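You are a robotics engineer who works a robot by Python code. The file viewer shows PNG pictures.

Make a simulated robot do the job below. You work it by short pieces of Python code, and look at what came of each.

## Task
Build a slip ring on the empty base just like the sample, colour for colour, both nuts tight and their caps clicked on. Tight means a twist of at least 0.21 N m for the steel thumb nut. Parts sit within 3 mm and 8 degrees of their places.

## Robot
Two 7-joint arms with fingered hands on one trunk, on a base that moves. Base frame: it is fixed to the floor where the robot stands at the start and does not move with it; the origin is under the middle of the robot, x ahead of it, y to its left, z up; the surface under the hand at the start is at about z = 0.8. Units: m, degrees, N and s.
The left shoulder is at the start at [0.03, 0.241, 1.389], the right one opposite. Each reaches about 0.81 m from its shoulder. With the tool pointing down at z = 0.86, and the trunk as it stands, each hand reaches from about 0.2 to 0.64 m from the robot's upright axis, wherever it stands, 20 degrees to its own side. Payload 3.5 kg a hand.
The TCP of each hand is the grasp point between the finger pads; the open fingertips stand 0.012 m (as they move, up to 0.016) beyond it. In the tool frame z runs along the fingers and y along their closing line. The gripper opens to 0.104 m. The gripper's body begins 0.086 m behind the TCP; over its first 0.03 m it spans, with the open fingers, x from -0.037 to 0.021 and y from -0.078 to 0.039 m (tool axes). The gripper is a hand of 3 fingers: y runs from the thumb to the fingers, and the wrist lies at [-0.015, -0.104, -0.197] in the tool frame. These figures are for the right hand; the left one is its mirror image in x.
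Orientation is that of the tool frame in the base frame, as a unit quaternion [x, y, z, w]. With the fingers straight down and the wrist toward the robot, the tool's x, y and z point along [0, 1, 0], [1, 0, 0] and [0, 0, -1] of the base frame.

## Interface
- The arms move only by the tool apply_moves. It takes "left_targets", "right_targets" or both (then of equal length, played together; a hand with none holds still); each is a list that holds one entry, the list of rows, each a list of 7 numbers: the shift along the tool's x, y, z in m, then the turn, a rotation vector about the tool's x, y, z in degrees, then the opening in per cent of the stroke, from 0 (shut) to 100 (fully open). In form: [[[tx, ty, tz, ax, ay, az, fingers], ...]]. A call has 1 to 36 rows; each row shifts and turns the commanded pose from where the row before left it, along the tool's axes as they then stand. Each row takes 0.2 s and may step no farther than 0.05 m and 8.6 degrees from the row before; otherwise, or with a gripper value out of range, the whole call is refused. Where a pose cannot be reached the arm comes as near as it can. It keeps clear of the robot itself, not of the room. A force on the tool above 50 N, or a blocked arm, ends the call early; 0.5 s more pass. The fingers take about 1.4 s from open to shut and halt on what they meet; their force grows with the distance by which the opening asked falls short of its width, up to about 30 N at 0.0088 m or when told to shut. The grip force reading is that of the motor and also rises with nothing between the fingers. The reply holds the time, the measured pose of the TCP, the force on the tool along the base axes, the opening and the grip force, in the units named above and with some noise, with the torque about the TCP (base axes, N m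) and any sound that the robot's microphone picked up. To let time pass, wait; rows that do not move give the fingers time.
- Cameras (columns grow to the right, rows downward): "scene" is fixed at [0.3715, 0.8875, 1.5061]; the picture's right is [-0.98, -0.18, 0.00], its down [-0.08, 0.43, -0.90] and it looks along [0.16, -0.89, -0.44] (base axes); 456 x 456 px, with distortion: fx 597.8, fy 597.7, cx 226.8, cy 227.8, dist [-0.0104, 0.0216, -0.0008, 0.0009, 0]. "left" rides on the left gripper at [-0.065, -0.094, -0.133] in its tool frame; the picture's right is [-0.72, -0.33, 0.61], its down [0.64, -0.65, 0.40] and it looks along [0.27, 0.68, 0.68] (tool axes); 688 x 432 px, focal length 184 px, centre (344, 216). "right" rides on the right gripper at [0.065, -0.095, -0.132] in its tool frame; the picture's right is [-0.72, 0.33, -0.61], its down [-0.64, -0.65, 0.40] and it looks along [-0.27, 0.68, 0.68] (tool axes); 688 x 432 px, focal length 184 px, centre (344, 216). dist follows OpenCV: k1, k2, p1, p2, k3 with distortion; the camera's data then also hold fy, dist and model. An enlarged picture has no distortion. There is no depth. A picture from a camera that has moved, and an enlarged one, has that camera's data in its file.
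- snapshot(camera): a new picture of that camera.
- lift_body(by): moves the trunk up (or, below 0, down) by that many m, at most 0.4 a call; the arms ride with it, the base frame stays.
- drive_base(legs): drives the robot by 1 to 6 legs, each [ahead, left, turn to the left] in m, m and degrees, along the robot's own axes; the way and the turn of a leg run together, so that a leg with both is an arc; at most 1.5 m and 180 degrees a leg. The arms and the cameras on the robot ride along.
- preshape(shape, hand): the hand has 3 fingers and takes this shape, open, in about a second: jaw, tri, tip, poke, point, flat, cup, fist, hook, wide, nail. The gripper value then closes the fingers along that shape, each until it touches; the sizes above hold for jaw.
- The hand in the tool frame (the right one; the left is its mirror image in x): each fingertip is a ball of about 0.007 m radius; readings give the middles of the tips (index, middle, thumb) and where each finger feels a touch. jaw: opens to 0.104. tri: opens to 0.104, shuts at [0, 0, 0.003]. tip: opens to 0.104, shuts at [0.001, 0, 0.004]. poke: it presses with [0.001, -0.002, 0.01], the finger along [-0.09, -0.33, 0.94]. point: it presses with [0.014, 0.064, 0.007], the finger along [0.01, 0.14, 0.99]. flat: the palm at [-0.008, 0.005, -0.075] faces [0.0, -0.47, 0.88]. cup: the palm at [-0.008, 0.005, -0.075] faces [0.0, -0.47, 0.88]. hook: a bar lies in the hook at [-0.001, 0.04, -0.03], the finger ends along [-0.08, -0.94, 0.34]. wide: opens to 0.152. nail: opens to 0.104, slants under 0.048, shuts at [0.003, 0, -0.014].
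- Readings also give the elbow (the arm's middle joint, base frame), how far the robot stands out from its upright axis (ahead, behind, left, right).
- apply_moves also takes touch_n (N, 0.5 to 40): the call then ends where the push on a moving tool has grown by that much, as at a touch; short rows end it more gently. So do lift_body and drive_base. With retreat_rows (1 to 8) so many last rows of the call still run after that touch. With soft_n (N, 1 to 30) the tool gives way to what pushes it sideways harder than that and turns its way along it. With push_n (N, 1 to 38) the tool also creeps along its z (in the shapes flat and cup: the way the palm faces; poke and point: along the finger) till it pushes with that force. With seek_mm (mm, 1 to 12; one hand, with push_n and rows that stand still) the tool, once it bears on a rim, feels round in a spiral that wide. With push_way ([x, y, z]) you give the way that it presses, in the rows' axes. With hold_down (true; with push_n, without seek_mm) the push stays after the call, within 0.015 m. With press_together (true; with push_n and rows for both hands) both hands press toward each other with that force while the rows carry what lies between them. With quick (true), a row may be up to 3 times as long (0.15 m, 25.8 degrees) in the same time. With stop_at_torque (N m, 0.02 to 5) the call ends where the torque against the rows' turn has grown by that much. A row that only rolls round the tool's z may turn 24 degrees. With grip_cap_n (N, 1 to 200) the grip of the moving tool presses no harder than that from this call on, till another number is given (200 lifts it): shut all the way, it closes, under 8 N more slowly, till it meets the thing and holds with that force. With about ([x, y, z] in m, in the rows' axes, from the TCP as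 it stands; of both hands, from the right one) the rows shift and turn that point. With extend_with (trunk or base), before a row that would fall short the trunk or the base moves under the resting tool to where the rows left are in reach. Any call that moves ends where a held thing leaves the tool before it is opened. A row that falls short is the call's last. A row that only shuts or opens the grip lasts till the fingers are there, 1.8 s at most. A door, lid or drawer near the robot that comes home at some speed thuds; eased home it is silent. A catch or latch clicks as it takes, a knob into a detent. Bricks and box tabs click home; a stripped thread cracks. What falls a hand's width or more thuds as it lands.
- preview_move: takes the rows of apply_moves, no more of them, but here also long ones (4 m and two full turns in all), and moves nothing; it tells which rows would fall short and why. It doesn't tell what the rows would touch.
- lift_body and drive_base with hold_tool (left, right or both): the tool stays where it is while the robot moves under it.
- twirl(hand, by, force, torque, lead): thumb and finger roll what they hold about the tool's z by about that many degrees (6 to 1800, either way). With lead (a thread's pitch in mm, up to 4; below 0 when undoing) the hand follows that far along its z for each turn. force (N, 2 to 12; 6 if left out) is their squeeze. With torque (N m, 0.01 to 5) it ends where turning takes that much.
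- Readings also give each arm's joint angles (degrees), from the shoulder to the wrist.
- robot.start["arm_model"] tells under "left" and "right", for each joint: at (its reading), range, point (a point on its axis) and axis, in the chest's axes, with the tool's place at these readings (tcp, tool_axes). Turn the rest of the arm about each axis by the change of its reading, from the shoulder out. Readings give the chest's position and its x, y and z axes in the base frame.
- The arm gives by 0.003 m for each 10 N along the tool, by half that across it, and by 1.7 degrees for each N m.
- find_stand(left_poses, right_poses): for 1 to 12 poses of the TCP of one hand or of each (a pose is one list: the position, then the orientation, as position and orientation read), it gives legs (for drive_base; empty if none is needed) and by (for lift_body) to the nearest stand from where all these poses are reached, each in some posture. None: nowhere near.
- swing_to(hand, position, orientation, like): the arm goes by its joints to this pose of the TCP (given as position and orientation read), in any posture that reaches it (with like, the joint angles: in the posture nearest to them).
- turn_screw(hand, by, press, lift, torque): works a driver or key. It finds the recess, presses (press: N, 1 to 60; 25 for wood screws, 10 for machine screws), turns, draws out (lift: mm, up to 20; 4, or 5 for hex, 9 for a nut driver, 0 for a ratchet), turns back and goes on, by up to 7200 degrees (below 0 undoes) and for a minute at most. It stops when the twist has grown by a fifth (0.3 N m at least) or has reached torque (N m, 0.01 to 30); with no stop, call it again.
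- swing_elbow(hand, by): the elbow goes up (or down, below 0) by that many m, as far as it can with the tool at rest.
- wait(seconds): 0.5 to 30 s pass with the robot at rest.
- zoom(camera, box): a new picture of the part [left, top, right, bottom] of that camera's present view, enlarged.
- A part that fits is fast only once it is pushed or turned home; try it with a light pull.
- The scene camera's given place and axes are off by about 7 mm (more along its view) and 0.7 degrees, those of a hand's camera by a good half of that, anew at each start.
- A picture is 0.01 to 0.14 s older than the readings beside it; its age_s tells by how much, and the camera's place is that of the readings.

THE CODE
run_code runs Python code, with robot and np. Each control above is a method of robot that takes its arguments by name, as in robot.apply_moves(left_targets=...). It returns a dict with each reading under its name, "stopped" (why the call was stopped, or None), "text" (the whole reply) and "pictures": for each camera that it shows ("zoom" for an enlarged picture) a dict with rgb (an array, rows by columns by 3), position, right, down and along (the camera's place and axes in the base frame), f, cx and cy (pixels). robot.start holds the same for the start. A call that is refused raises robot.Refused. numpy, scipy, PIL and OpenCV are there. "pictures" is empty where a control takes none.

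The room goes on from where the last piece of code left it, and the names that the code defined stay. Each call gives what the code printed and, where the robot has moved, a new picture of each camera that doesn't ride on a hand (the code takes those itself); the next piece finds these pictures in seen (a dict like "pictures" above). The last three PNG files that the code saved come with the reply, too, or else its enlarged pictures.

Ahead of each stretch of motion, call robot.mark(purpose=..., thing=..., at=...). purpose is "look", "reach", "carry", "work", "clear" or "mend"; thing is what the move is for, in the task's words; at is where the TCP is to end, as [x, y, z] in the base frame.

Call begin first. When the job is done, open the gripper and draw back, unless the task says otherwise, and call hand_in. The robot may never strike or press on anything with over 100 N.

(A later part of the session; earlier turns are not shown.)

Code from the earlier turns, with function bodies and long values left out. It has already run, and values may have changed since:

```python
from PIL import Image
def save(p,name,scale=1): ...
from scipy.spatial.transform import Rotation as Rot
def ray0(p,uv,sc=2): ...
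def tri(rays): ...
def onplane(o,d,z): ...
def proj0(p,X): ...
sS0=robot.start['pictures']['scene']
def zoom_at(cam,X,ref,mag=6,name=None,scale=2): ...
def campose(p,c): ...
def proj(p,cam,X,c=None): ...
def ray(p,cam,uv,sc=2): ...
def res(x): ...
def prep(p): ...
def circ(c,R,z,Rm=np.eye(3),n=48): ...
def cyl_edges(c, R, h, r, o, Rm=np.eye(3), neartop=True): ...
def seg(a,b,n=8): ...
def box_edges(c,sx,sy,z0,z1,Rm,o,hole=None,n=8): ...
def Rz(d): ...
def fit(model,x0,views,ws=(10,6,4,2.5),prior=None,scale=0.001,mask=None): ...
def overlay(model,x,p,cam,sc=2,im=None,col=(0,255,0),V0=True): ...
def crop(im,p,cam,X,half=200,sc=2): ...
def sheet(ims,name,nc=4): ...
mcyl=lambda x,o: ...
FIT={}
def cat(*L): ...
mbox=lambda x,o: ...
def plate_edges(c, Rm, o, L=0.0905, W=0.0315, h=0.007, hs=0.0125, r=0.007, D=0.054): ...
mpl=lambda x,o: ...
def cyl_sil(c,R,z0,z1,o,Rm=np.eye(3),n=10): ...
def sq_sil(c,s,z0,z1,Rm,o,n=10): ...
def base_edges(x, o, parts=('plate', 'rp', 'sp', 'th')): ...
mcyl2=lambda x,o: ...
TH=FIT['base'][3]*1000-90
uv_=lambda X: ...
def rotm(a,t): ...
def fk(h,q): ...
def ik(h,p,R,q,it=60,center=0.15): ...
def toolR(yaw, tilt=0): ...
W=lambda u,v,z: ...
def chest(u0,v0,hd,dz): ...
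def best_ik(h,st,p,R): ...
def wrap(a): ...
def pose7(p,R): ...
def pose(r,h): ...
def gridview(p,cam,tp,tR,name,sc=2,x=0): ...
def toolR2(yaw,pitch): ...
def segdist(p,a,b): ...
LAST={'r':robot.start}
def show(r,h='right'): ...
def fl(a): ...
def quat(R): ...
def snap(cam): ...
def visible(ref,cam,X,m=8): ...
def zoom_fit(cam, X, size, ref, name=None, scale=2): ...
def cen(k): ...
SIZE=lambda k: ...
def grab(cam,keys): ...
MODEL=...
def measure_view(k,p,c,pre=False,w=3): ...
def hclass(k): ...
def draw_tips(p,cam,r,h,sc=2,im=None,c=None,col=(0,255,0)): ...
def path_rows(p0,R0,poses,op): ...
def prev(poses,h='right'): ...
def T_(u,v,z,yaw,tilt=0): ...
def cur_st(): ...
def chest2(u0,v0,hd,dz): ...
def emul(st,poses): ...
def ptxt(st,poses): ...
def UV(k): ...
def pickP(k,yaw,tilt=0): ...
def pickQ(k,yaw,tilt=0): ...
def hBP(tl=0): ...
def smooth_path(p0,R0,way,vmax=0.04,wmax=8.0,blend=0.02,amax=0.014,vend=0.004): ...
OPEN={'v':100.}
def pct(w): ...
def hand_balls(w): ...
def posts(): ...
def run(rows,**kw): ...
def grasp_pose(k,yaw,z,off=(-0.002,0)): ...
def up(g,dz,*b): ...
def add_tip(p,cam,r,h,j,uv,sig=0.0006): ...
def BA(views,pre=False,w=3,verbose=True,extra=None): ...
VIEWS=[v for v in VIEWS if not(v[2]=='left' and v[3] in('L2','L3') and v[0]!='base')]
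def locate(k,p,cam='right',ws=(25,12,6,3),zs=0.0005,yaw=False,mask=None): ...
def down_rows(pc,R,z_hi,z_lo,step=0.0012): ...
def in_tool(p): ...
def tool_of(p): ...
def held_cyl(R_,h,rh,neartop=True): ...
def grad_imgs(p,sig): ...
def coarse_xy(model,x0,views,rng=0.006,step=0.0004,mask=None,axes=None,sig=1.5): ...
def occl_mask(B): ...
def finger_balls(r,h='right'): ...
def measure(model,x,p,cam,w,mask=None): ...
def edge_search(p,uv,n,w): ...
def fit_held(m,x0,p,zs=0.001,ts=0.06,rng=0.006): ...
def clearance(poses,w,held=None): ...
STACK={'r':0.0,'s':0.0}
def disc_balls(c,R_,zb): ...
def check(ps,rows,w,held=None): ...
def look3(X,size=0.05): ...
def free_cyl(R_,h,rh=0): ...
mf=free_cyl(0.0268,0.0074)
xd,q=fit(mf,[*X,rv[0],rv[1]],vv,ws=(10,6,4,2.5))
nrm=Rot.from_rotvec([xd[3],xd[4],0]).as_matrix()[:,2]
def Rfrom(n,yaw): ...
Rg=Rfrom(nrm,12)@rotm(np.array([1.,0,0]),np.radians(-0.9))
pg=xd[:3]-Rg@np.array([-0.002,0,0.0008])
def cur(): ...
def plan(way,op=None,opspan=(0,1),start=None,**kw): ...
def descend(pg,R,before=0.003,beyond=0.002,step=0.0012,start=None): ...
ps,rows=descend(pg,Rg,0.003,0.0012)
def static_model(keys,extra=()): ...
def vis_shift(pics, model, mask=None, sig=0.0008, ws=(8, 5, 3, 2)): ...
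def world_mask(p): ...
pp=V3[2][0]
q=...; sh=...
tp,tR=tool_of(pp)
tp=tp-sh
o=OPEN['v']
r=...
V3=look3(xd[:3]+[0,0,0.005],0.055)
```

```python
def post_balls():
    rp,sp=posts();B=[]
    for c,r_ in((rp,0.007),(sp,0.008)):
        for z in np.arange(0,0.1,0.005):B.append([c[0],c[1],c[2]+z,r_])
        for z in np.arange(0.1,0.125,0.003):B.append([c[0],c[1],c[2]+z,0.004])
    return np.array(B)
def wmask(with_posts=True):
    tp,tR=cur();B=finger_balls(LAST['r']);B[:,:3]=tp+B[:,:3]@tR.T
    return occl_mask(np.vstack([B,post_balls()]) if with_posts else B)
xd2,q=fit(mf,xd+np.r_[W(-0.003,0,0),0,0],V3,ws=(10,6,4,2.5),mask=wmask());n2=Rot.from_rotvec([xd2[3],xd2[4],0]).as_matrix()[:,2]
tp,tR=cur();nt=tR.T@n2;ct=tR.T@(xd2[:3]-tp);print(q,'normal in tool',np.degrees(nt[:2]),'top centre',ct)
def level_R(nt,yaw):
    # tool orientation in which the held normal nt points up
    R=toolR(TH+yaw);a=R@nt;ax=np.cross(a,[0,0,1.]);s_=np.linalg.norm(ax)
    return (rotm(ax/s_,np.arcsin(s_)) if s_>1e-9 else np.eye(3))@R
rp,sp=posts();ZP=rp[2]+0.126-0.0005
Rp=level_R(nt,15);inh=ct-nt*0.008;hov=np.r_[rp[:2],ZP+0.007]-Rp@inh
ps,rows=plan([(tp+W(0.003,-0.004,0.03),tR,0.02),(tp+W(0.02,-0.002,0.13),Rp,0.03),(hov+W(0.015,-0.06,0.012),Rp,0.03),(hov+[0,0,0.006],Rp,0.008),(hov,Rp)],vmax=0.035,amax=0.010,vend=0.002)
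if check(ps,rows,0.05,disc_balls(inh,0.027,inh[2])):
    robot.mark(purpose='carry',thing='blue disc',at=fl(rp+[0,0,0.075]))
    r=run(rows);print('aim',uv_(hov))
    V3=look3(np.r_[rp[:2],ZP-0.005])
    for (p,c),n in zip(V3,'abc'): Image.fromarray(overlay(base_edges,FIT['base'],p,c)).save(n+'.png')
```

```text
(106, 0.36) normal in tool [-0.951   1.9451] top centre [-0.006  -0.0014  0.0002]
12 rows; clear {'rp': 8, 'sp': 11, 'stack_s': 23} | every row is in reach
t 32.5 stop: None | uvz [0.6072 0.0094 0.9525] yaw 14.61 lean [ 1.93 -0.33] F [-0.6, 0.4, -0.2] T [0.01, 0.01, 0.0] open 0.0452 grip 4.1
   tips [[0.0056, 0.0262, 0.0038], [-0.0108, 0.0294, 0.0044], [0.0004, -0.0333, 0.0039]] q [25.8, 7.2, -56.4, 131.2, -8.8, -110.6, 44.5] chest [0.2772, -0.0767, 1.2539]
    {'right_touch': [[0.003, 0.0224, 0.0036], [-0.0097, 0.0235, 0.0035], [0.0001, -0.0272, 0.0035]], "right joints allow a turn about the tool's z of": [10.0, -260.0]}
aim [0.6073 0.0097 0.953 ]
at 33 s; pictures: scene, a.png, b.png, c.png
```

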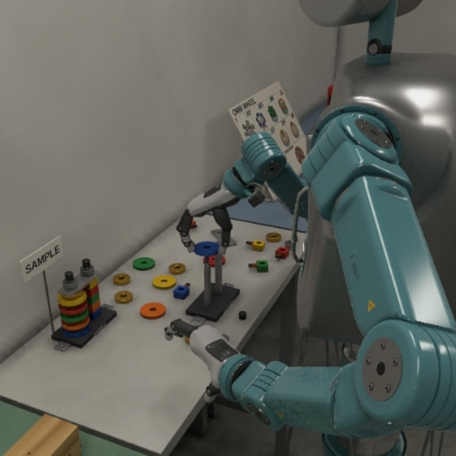

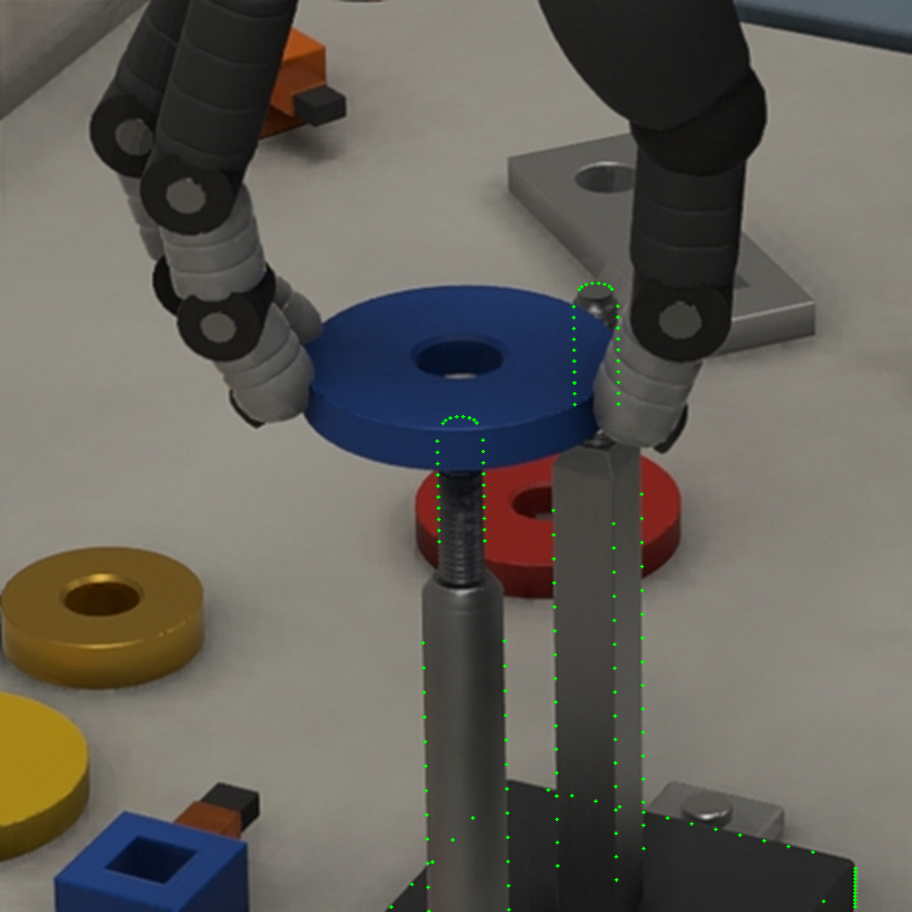

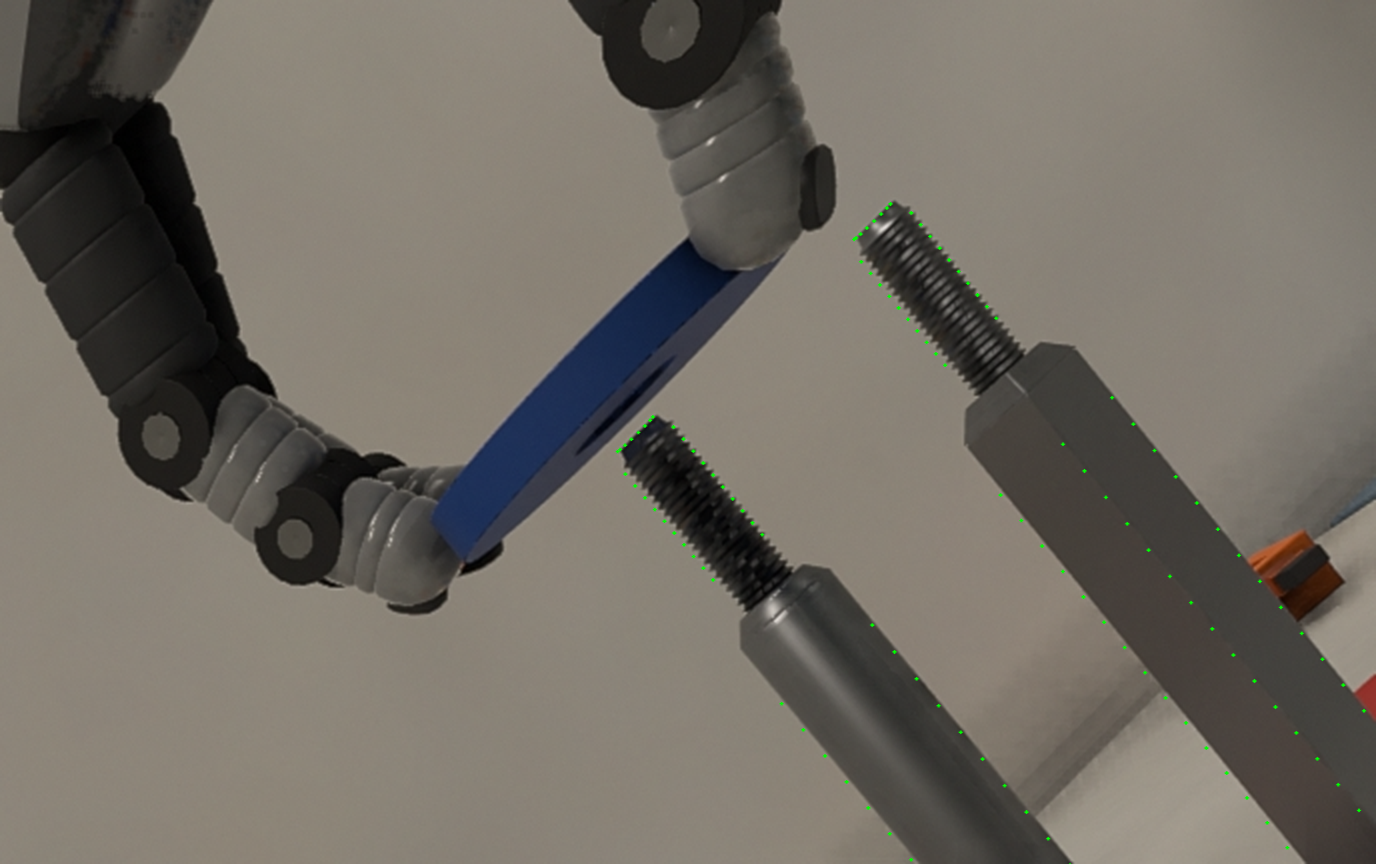

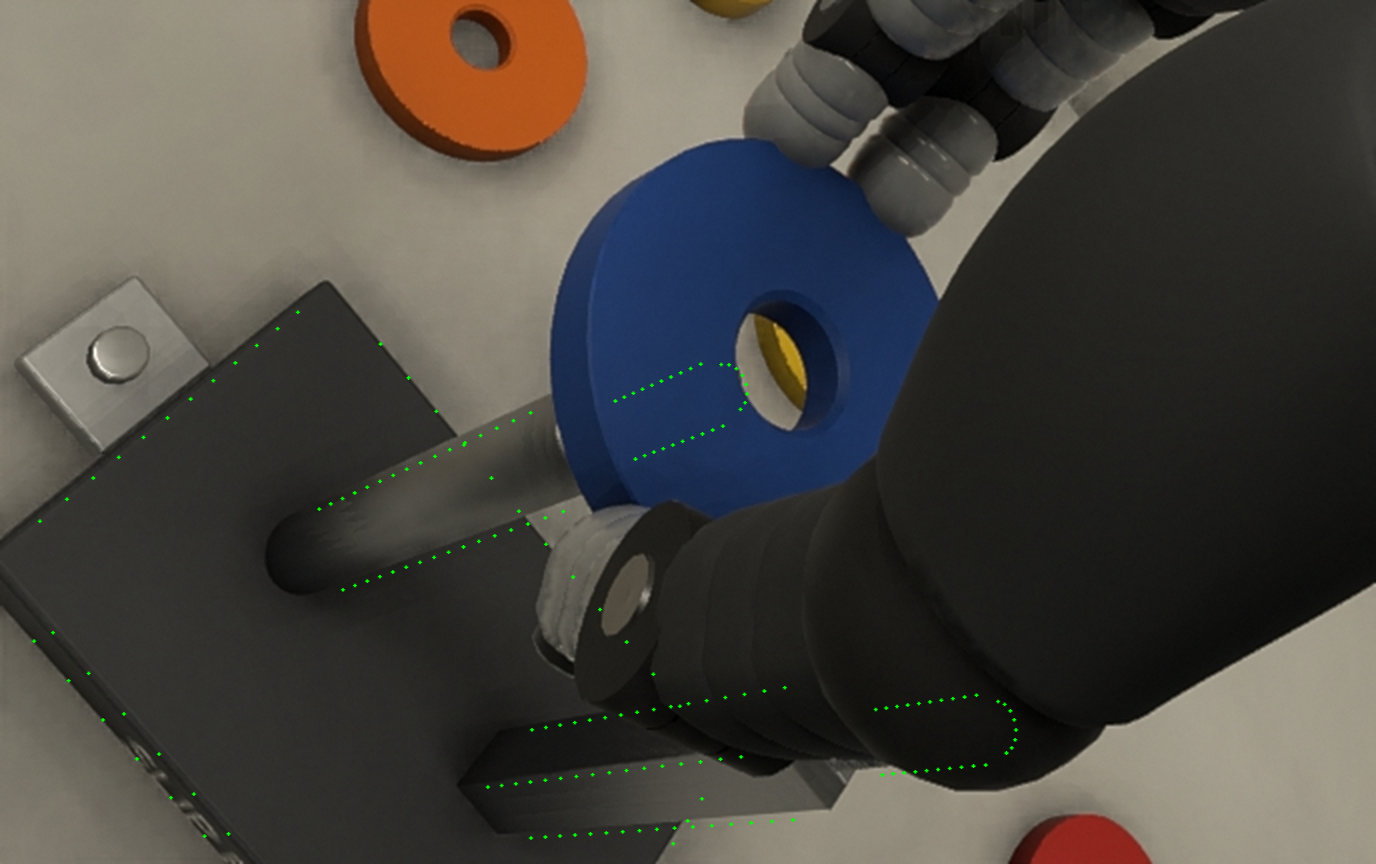

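```python
def cyl_edges(c,R,h,r,o,Rm=np.eye(3),neartop=True):
    ax=Rm[:,2];hz=(o-c)@ax;P,T,N=circ(c,R,h,Rm);P2,T2,N2=circ(c,R,0,Rm)
    dd=o-P2;front=(dd*N2).sum(1)/np.linalg.norm(dd,axis=1)>0.05
    Ps,Ts,Vs=[P,P2],[T,T2],[front|(hz>h),front|(hz<0)]
    if r:
        P3,T3,N3=circ(c,r,h,Rm,24);Ps.append(P3);Ts.append(T3);Vs.append(np.full(24,hz>h))
    return np.vstack(Ps),np.vstack(Ts),np.concatenate(Vs)
def post_model(x_,o):
    x=FIT['base'];c=x[:3];Rm=Rz(x[3]*1000);rp,sp=posts();E=[box_edges(c,x[4],x[5],-x[6],0,Rm,o,n=14)]
    E.append(cyl_sil(rp,x[9],min(STACK['r'],0.08)-0.004,0.102,o,n=24));E.append(sq_sil(sp,x[10],min(STACK['s'],0.08)-0.004,0.102,Rm,o,n=24))
    for q in(rp,sp):
        E.append(cyl_sil(q,0.0036,0.099,0.126,o,n=10))
        P,T,N=circ(q,0.0029,0.1258,n=16);E.append((P,T,(((o-P)*N).sum(1)<0)^(o[2]<P[0,2])))
    return cat(*E)
def stack_balls():
    rp,sp=posts();B=[[0,0,0,0.001]];a=np.arange(14)*np.pi/7
    for z in np.arange(0.003,STACK['r'],0.005):
        B+=[[rp[0]+q*np.cos(t),rp[1]+q*np.sin(t),rp[2]+z,0.006] for t in a for q in(0.022,0.012)]
    for z in np.arange(0.003,STACK['s'],0.005):
        B+=[[*(sp+W(i,j,z)),0.007] for i in(-.009,0,.009) for j in(-.009,0,.009,.018)]
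    return np.array(B)
def register(p,cam,held,verbose=True):
    tp,tR=cur();B=np.vstack([finger_balls(LAST['r']),held]);B[:,:3]=tp+B[:,:3]@tR.T
    sh,q=vis_shift([(p,cam)],post_model,mask=occl_mask(np.vstack([B,stack_balls()])),sig=0.001 if cam!='scene' else 0.0003)
    if verbose:print(' reg',cam,(uv_(sh)*1000).round(2),q)
    p2=dict(p);p2['position']=np.array(p['position'])-sh;return p2,cam
def hover_measure(model,x0,held,V3,prior=None,rng=0.003):
    VR=[register(p,c,held) for p,c in V3];mk=wmask(False)
    x=coarse_xy(model,x0,VR,rng=rng,step=0.0005,mask=mk,axes=np.eye(3))
    x,q=fit(model,x,VR,ws=(6,4,3,2.5),mask=mk,prior=prior)
    ims=[]
    for p,c in VR:
        im=overlay(post_model,None,p,c,col=(255,255,0));ims.append(crop(overlay(model,x,p,c,im=im),p,c,x[:3]-[0,0,0.008],300))
    sheet(ims,'a.png',3);print(' fit',q);return x
hb=disc_balls(inh,0.027,inh[2]);hb=np.vstack([hb,hb-[0,0,0.003,0]]);tp,tR=cur()
xw=hover_measure(mf,np.r_[tp+tR@ct,0,0],hb,V3)
nw=Rot.from_rotvec([xw[3],xw[4],0]).as_matrix()[:,2];mid=xw[:3]-nw*0.004
print('offset uv mm',(uv_(mid-np.r_[rp[:2],ZP])*1000).round(2),'tilt',np.degrees(uv_(nw)[:2]),'in tool',tR.T@(xw[:3]-tp))
```

```text
reg scene [ 0.1  -0.    0.35] (152, 0.22)
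 reg left [ 0.38 -0.96  0.3 ] (145, 0.45)
 reg right [-0.14  1.37  0.83] (140, 0.32)
 fit (125, 0.61)
offset uv mm [ 0.41 -1.62  8.08] tilt [ 0.8329 -0.8646] in tool [-0.0077 -0.001   0.0029]
at 33 s; pictures: a.png
```

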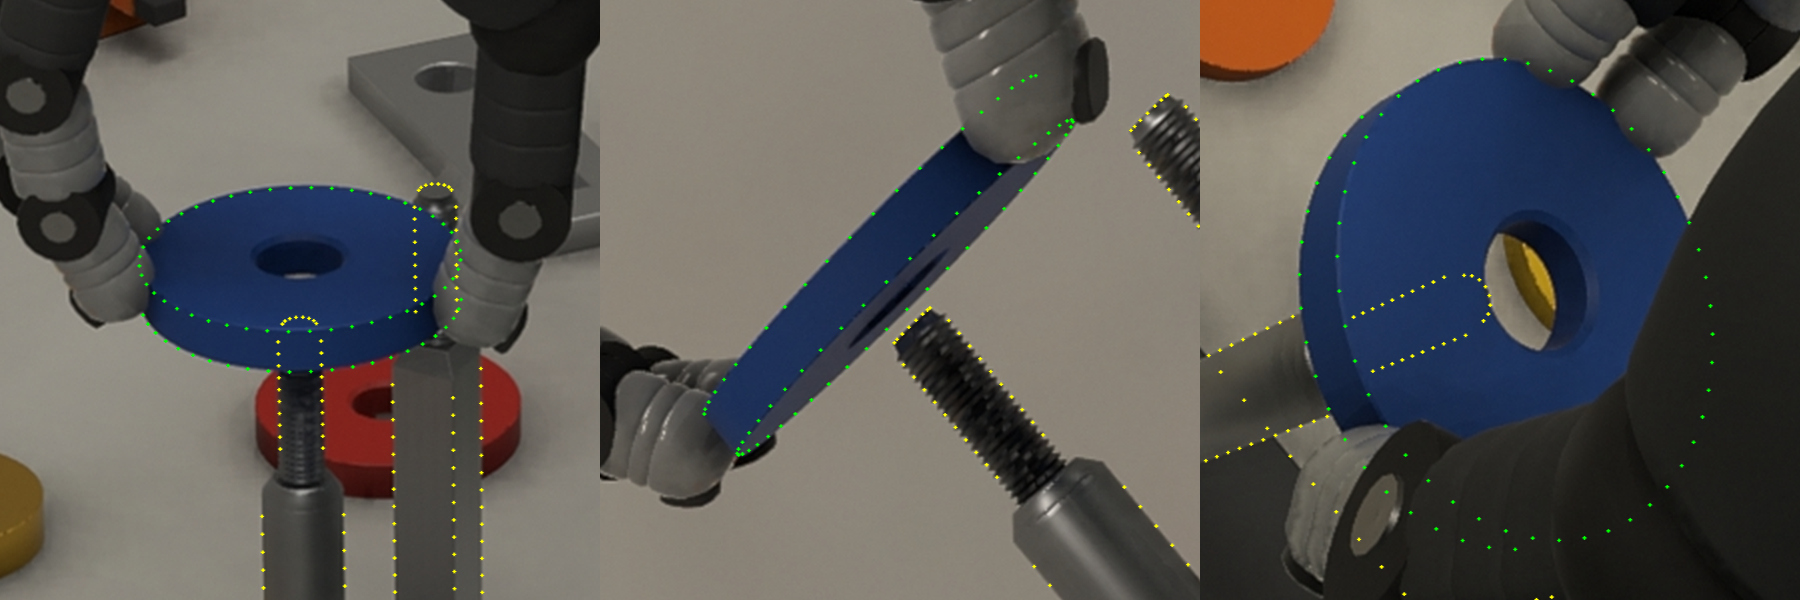

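```python
def insert_rows(pt_w,Rfix,target_xy,z_end,start=None,first=0.003):
    # pt_w: present world place of the hole's middle; Rfix: world rotation that levels the part
    tp,tR=cur() if start is None else start;a=tR.T@(pt_w-tp);R1=Rfix@tR
    p1=np.r_[target_xy,pt_w[2]-first]-R1@a;p2=np.r_[p1[:2],z_end]
    ps=[((tp+p1)/2+[0,0,first/4],Rot.from_matrix([tR,R1]).mean().as_matrix()),(p1,R1)]
    n=max(2,int(np.ceil((p1[2]-z_end)/0.005)));ps+=[(p1+(p2-p1)*(i+1)/n,R1) for i in range(n)]
    return ps,path_rows(tp,tR,ps,OPEN['v'])
def leveller(n):
    ax=np.cross(n,[0,0,1.]);s_=np.linalg.norm(ax);return rotm(ax/s_,np.arcsin(s_))
ps,rows=insert_rows(mid,leveller(nw),rp[:2],ZP-0.062)
check(ps,rows,0.05)
r=run(rows,touch_n=4)
V3=look3(np.r_[rp[:2],ZP-0.035],0.065)
for (p,c),n in zip(V3,'abc'): save(p,n+'.png',2)
```

```text
17 rows; clear {'rp': 11} | every row is in reach
t 36.3 stop: None | uvz [0.607  0.0115 0.873 ] yaw 14.64 lean [ 2.84 -1.26] F [-1.2, 0.1, 0.8] T [-0.02, 0.0, 0.0] open 0.0455 grip 4.0
   tips [[0.0056, 0.0264, 0.0033], [-0.0111, 0.029, 0.0038], [0.0004, -0.0333, 0.0039]] q [20.2, 12.6, -61.0, 122.0, -13.3, -95.2, 50.2] chest [0.2769, -0.0767, 1.2543]
    {'right_touch': [[0.0038, 0.0212, 0.0031], [-0.0099, 0.0225, 0.0043], [0.0002, -0.027, 0.0026]], "right joints allow a turn about the tool's z of": [40.0, -260.0]}
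at 36 s; pictures: scene, a.png, b.png, c.png
```

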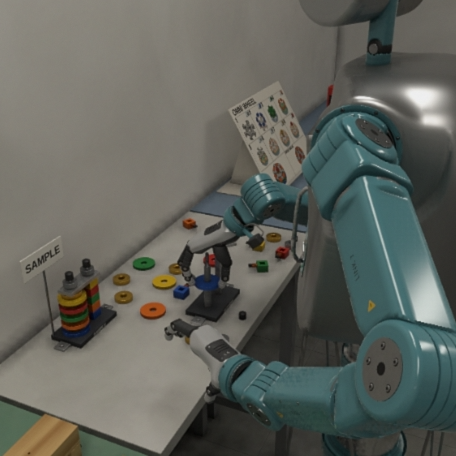

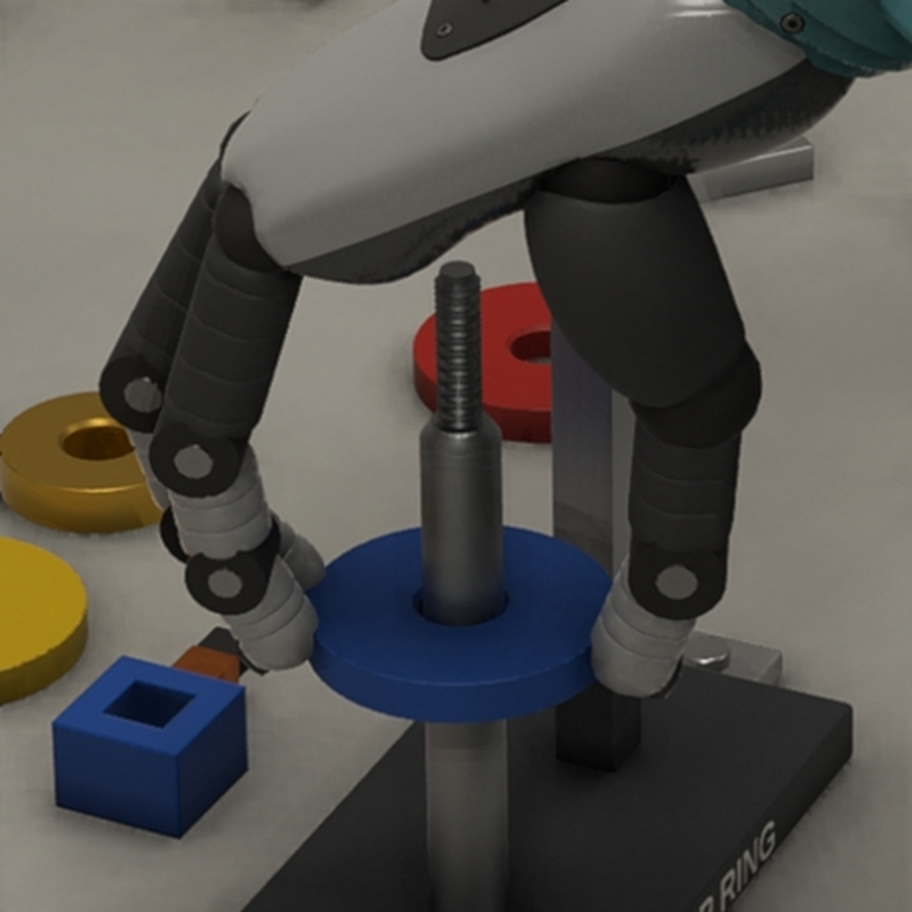

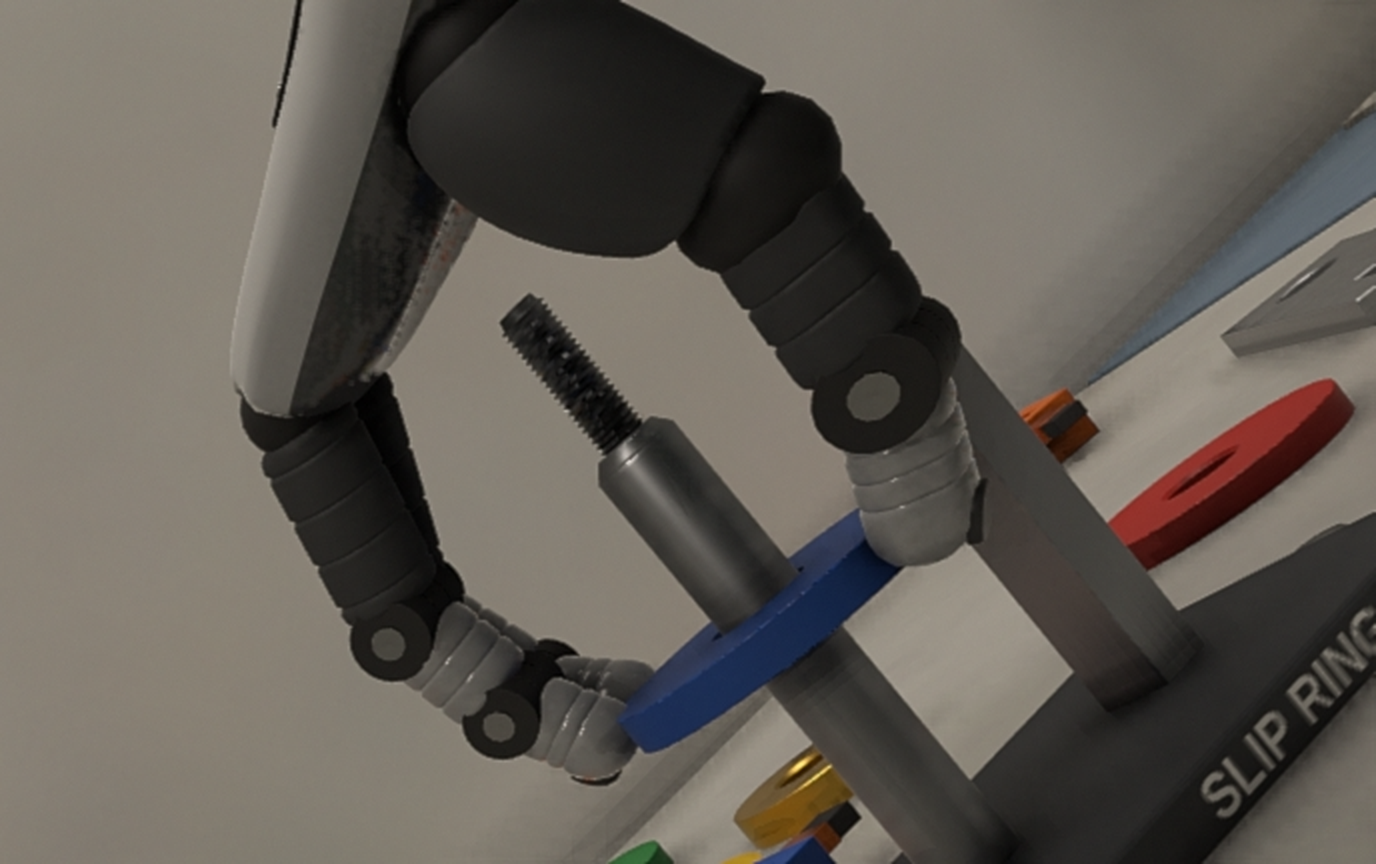

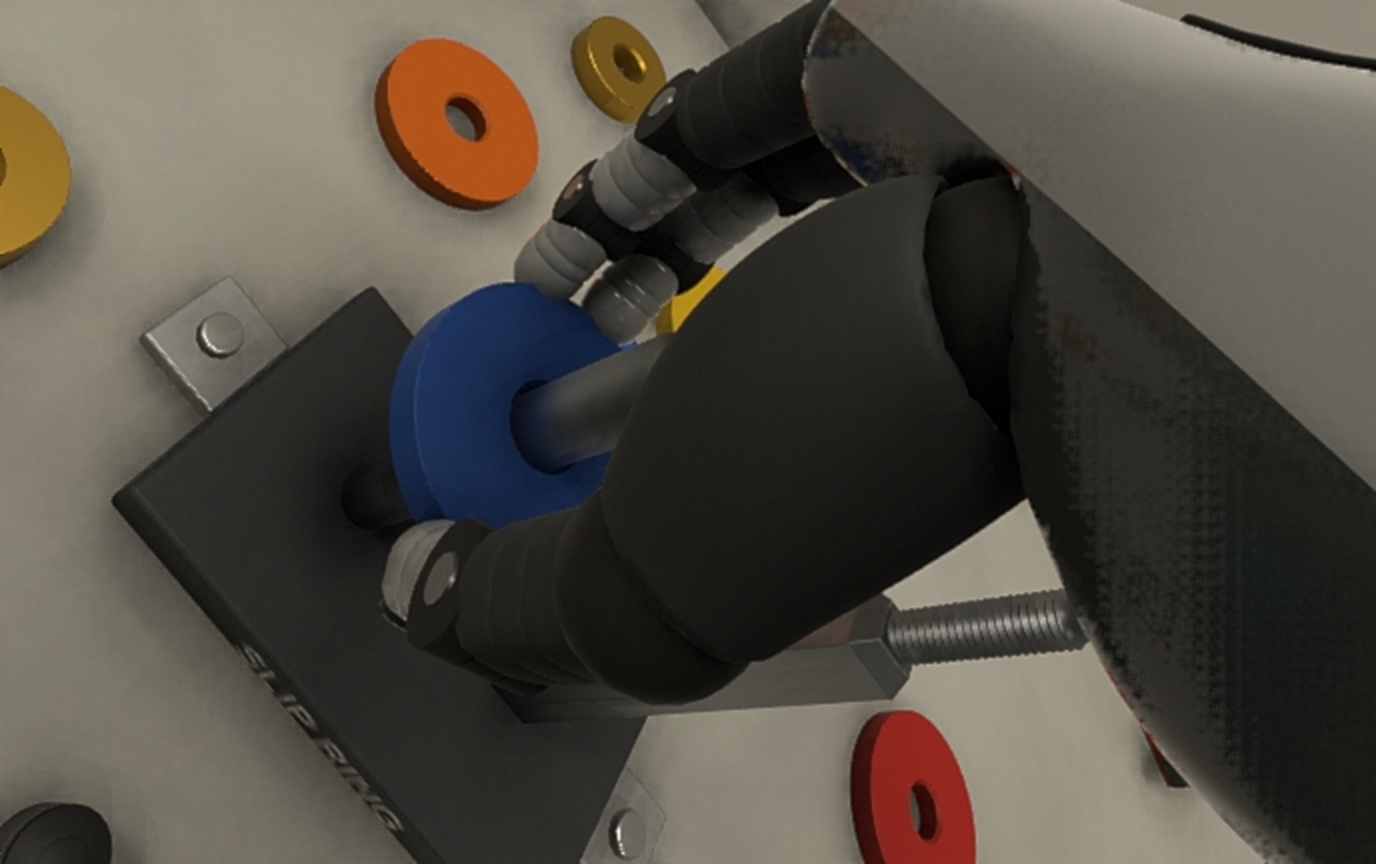

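```python
def release_and_go(w_open,way,op,rise_z=None,hold=2,**kw):
    tp,tR=cur();OPEN['v']=pct(w_open)
    rise=(np.r_[tp[:2],ZP+0.03 if rise_z is None else rise_z],tR,0.015)
    ps,rows=plan([rise]+way,op=pct(op),opspan=(0.35,0.8),start=(tp,tR),**kw)
    return ps,rows,[[0,0,0,0,0,0,pct(w_open)]]*hold
def go(ps,rows,pre,w,thing,g,what):
    if not check(ps,rows,w): return None
    robot.mark(purpose='clear',thing=what,at=fl(cur()[0]))
    r=run(pre[:1])
    if r['stopped']: return r
    robot.mark(purpose='reach',thing=thing,at=fl(g[0]))
    return run(rows)
def gpose(k,yaw,z,pitch=0.7,off=(-0.0015,0)):
    R=toolR2(TH+yaw,pitch);p=FIT[k][:3].copy();p[2]=z;return p-R@np.array([off[0],off[1],0]),R
ZTT=0.800
g=gpose('rC',62,ZTT+0.012)
ps,rows,pre=release_and_go(0.062,[(W(0.70,-0.005,0.975),toolR(TH+35),0.05),up(g,0.085,0.04),up(g,0.024)],0.052)
print(clearance([g],0.052))
r=go(ps,rows,pre,0.062,'brass ring',g,'blue disc');print('aim',uv_(ps[-1][0]))
STACK['r']=0.008
zoom_fit('scene',rp+[0,0,0.03],0.07,sS0,'a.png')
ref=snap('right');pk=zoom_fit('right',FIT['rC'][:3],0.04,ref);Image.fromarray(overlay(mcyl,FIT['rC'],pk,'right')).save('b.png')
```

```text
{'wall': 3}
13 rows; clear {'rp': 8, 'wall': 2} | every row is in reach
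aim [ 0.8377 -0.0194  0.836 ]
at 36 s; pictures: scene, a.png, b.png
```

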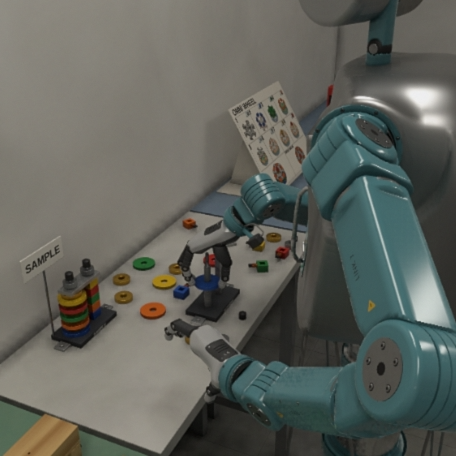

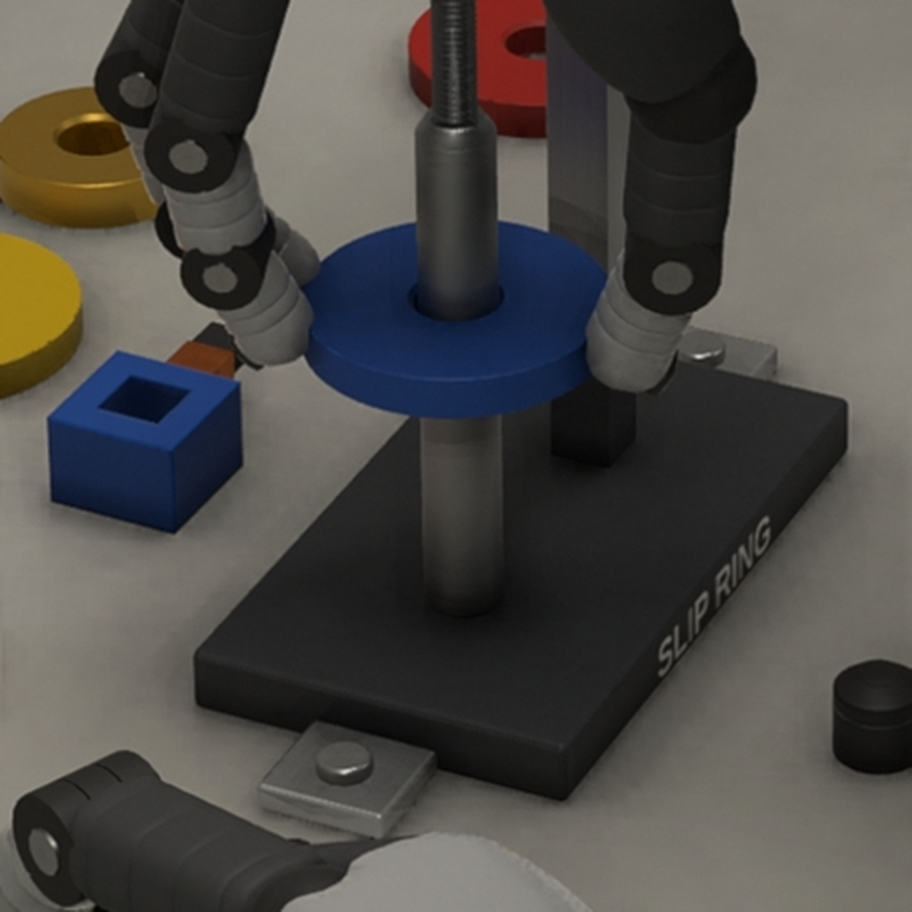

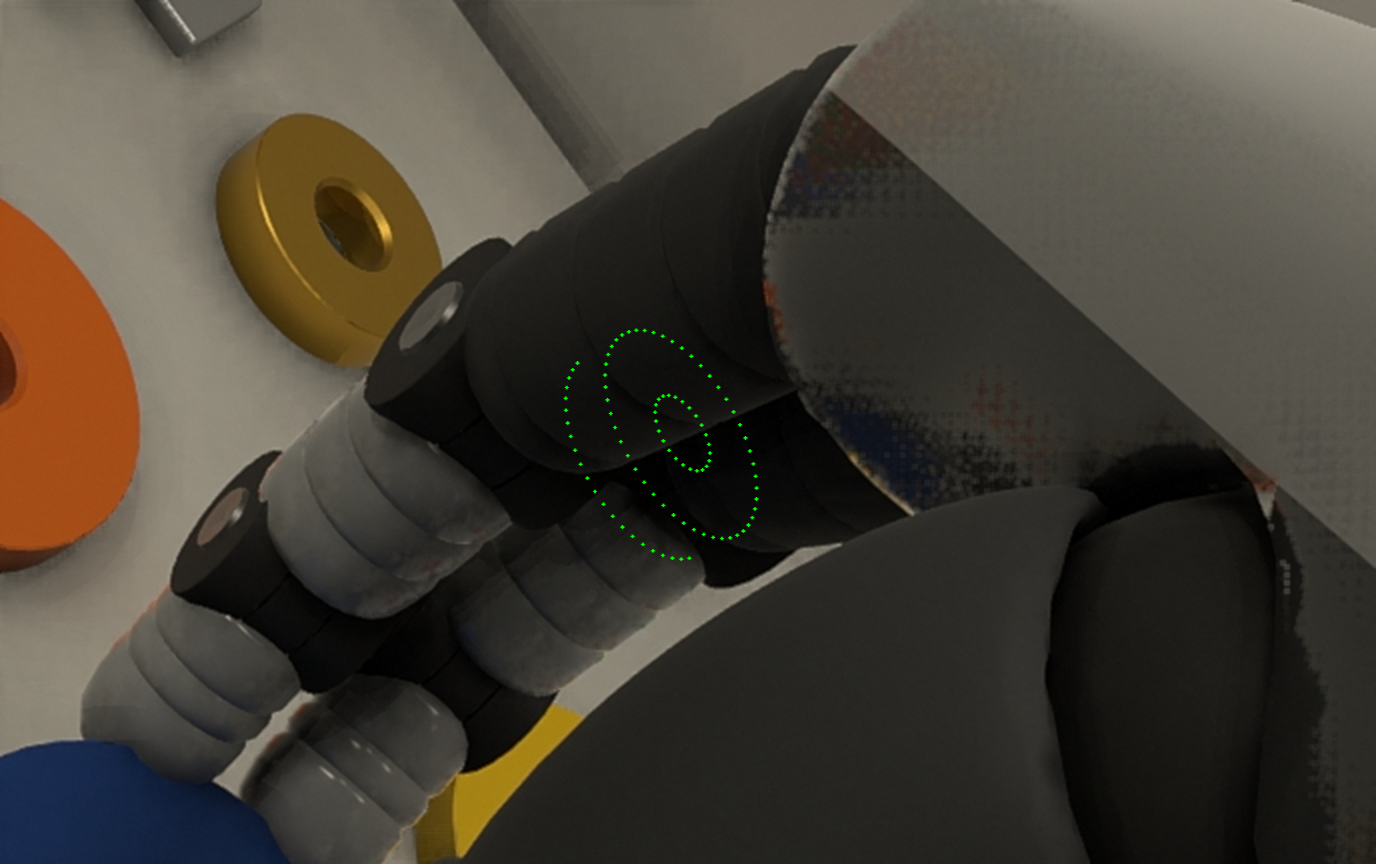

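```python
g=gpose('rC',76,ZTT+0.012)
ps,rows,pre=release_and_go(0.062,[(W(0.70,-0.005,0.975),toolR(TH+40),0.05),up(g,0.085,0.04),up(g,0.024)],0.052)
print(clearance([g],0.052))
r=go(ps,rows,pre,0.062,'brass ring',g,'blue disc');print('aim',uv_(ps[-1][0]))
zoom_fit('scene',rp+[0,0,0.03],0.07,sS0,'a.png')
ref=snap('right');pk=zoom_fit('right',FIT['rC'][:3],0.04,ref);Image.fromarray(overlay(mcyl,FIT['rC'],pk,'right')).save('b.png')
```

```text
{'wall': 13}
14 rows; clear {'rp': 8, 'wall': 12} | every row is in reach
t 37.5 stop: None | uvz [0.6075 0.0115 0.873 ] yaw 14.64 lean [ 2.84 -1.26] F [-0.7, -0.4, 0.3] T [0.01, -0.01, -0.01] open 0.0621 grip 0.1
   tips [[0.0061, 0.0377, 0.0039], [-0.0111, 0.0383, 0.0039], [0.0008, -0.04, 0.0025]] q [20.3, 12.6, -61.0, 122.0, -13.2, -95.1, 50.2] chest [0.2771, -0.0767, 1.2543]
    {'left_mean force': [-0.27, 0.05, 0.32], 'right_mean force': [-0.66, 0.26, 0.16], "right joints allow a turn about the tool's z of": [40.0, -260.0]}
t 40.7 stop: None | uvz [ 0.8362 -0.0186  0.8392] yaw 76.27 lean [0.11 0.8 ] F [0.2, 0.0, -0.1] T [0.0, -0.01, 0.0] open 0.0517 grip 0.1
   tips [[0.0059, 0.0332, 0.0039], [-0.0112, 0.0332, 0.0041], [0.0004, -0.0345, 0.0034]] q [54.4, 8.4, -40.9, 49.0, 65.0, -63.6, -55.6] chest [0.2773, -0.0767, 1.2536]
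    {"right joints allow a turn about the tool's z of": [140.0, -10.0]}
aim [ 0.8375 -0.0198  0.836 ]
at 41 s; pictures: scene, a.png, b.png
```

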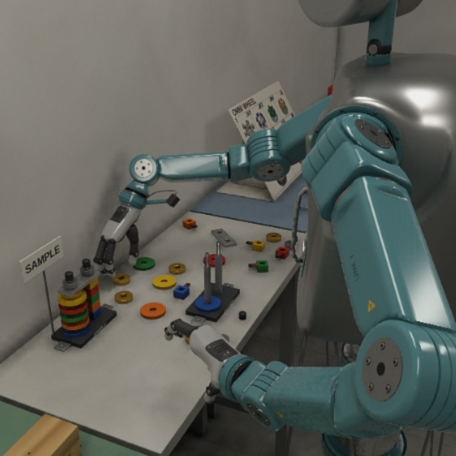

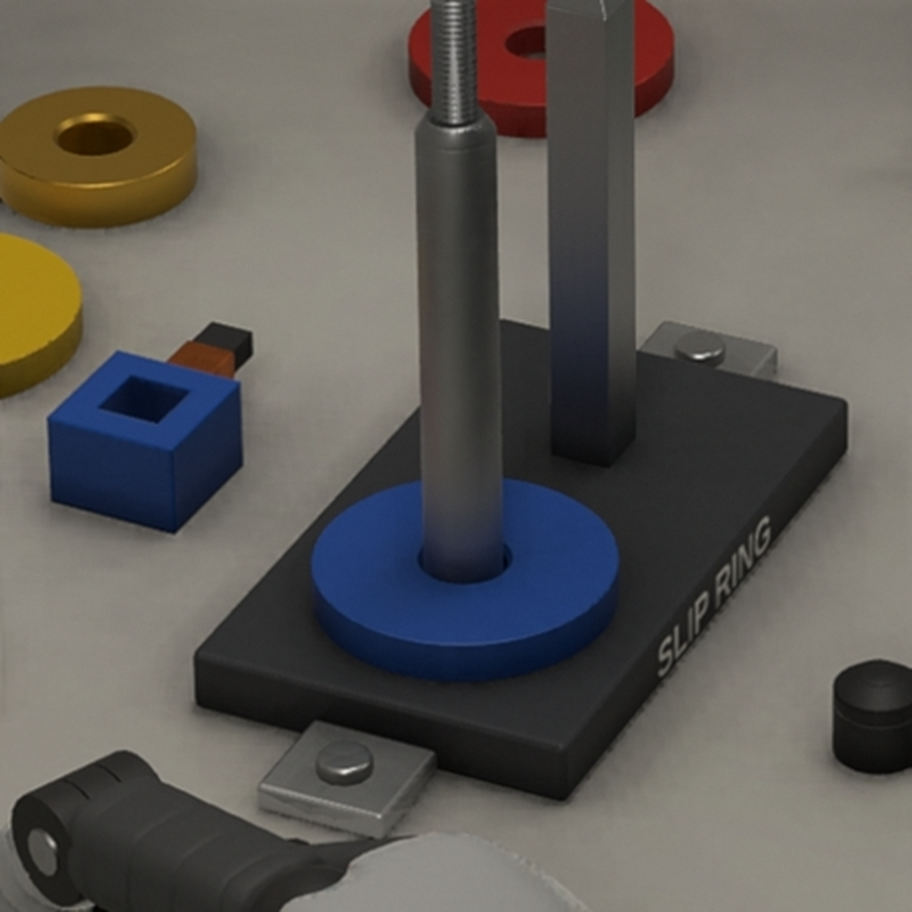

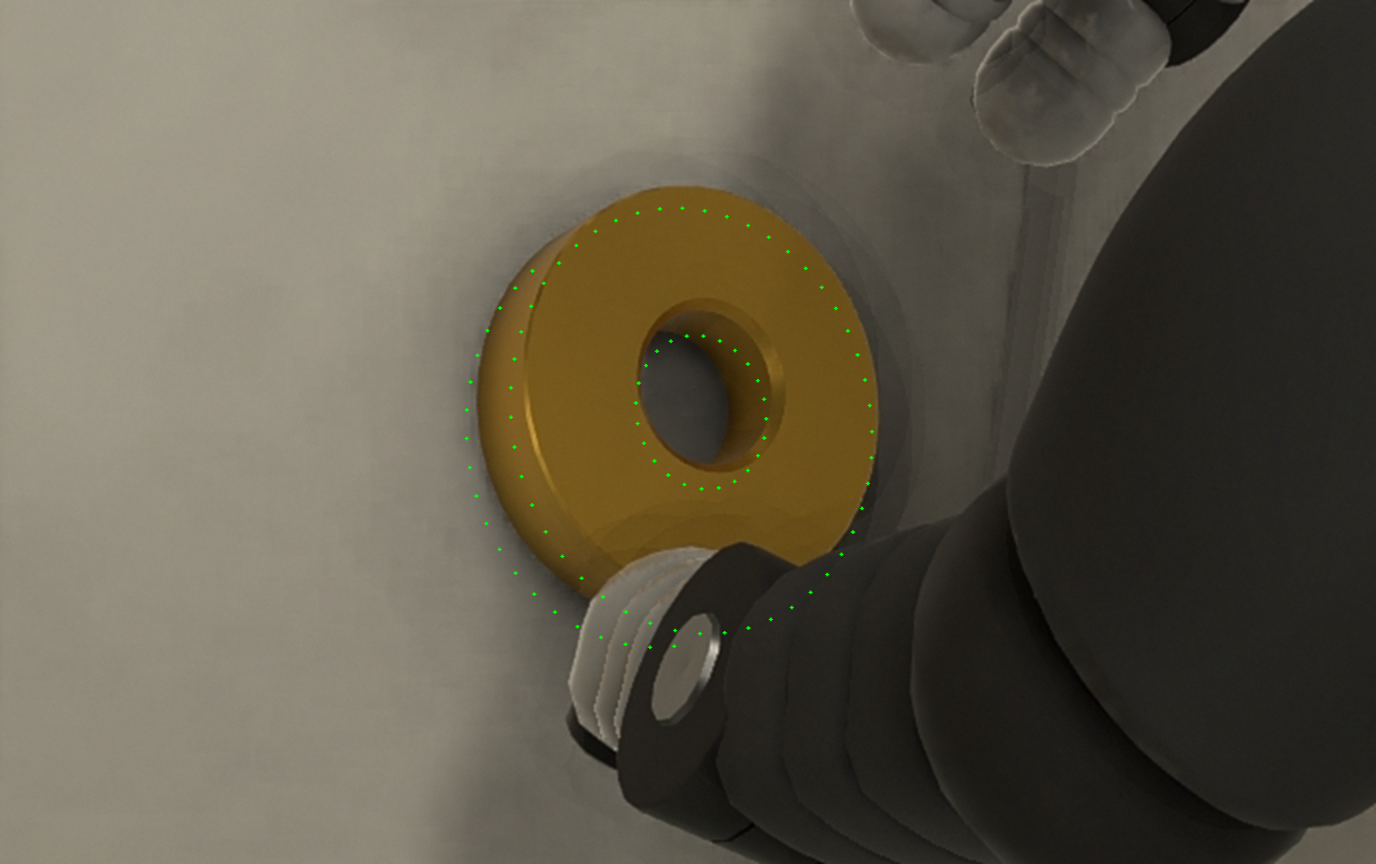

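```python
GONE={'dB'}
def mcyl(x,o): return cyl_edges(np.array([x[0],x[1],x[2]-x[4]]),x[3],x[4],x[5],o)
for k in FIT:
    if k[0]=='r': FIT[k][3:]=[0.0198,0.0095,0.0083]
    if k[0]=='d': FIT[k][3:]=[0.0268,0.0074,0.0]
def add_stance(name,keys):
    ref,Z=grab('right',keys)
    for k,p in Z.items(): VIEWS.append((k,p,'right',name))
    return ref,Z
ref,Z=add_stance('R8',['rC','rB','dO','hB','dY','rA','rD']);print(Z.keys());save(ref,'a.png',2)
BA(VIEWS,pre=(16,10,6,3),verbose=2,extra=(0.800,0.0004));ZT=FIT['hB'][2]-0.0178
y=locate('rC',Z['rC'],ws=(12,6,3),mask=world_mask(Z['rC']))
```

```text
dict_keys(['rC', 'rB', 'dO', 'hB', 'dY', 'rA', 'rD'])
left [2.35 3.76 3.15] [ 0.236 -0.04  -0.203] sd [0.53 0.43 0.48] [0.057 0.056 0.055]
right [ 5.41 -2.56  9.84] [ 0.148 -0.316 -0.451] sd [0.29 0.32 0.36] [0.042 0.037 0.045]
scene [ 5.51 -1.78 -0.37] [-0.033  0.202  0.185] sd [1.11 0.43 0.48] [0.012 0.047 0.025]
  L0 [0.2  0.8  0.33] [-0.063 -0.012  0.037]
  L1 [-0.17  0.12  0.09] [-0.122 -0.061  0.064]
  L2 [ 0.03 -0.46 -0.17] [ 0.102  0.041 -0.069]
  L3 [ 0.25 -0.31 -0.4 ] [ 0.093  0.121 -0.011]
  L5 [-0.28 -0.12  0.16] [-0.001 -0.091 -0.029]
  R0 [-0.44  0.44  0.95] [-0.022 -0.012 -0.003]
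  R2 [-1.08 -0.13 -0.32] [-0.013 -0.096 -0.019]
  R3 [-0.05 -1.04 -0.16] [ 0.082 -0.104  0.014]
  R4 [-0.66 -0.11  0.52] [ 0.017 -0.01  -0.028]
  R5 [ 0.16 -0.06 -0.69] [-0.005 -0.069  0.07 ]
  R6 [ 0.64 -0.29 -0.71] [-0.025  0.085  0.005]
  R7 [0.9  0.45 1.02] [-0.02   0.094 -0.022]
  R8 [-0.24  0.82 -0.56] [-0.021 -0.014 -0.026]
cost 778 134 base [ 0.6067 -0.0223  0.8119] 75.51 [0.3048 0.3296 0.0796] {'base': 0.8119, 'cap': 0.8136, 'd': 0.8081, 'h': 0.8184, 'nut': 0.8142, 'plate': 0.8082, 'r': 0.8101}
tips [[2.9, -0.3], [-1.0, -0.3], [-0.4, -0.3]]
rC moved by [-0.06  1.05  0.32] yaw 0.0 (79, 0.33)
at 41 s; pictures: a.png
```

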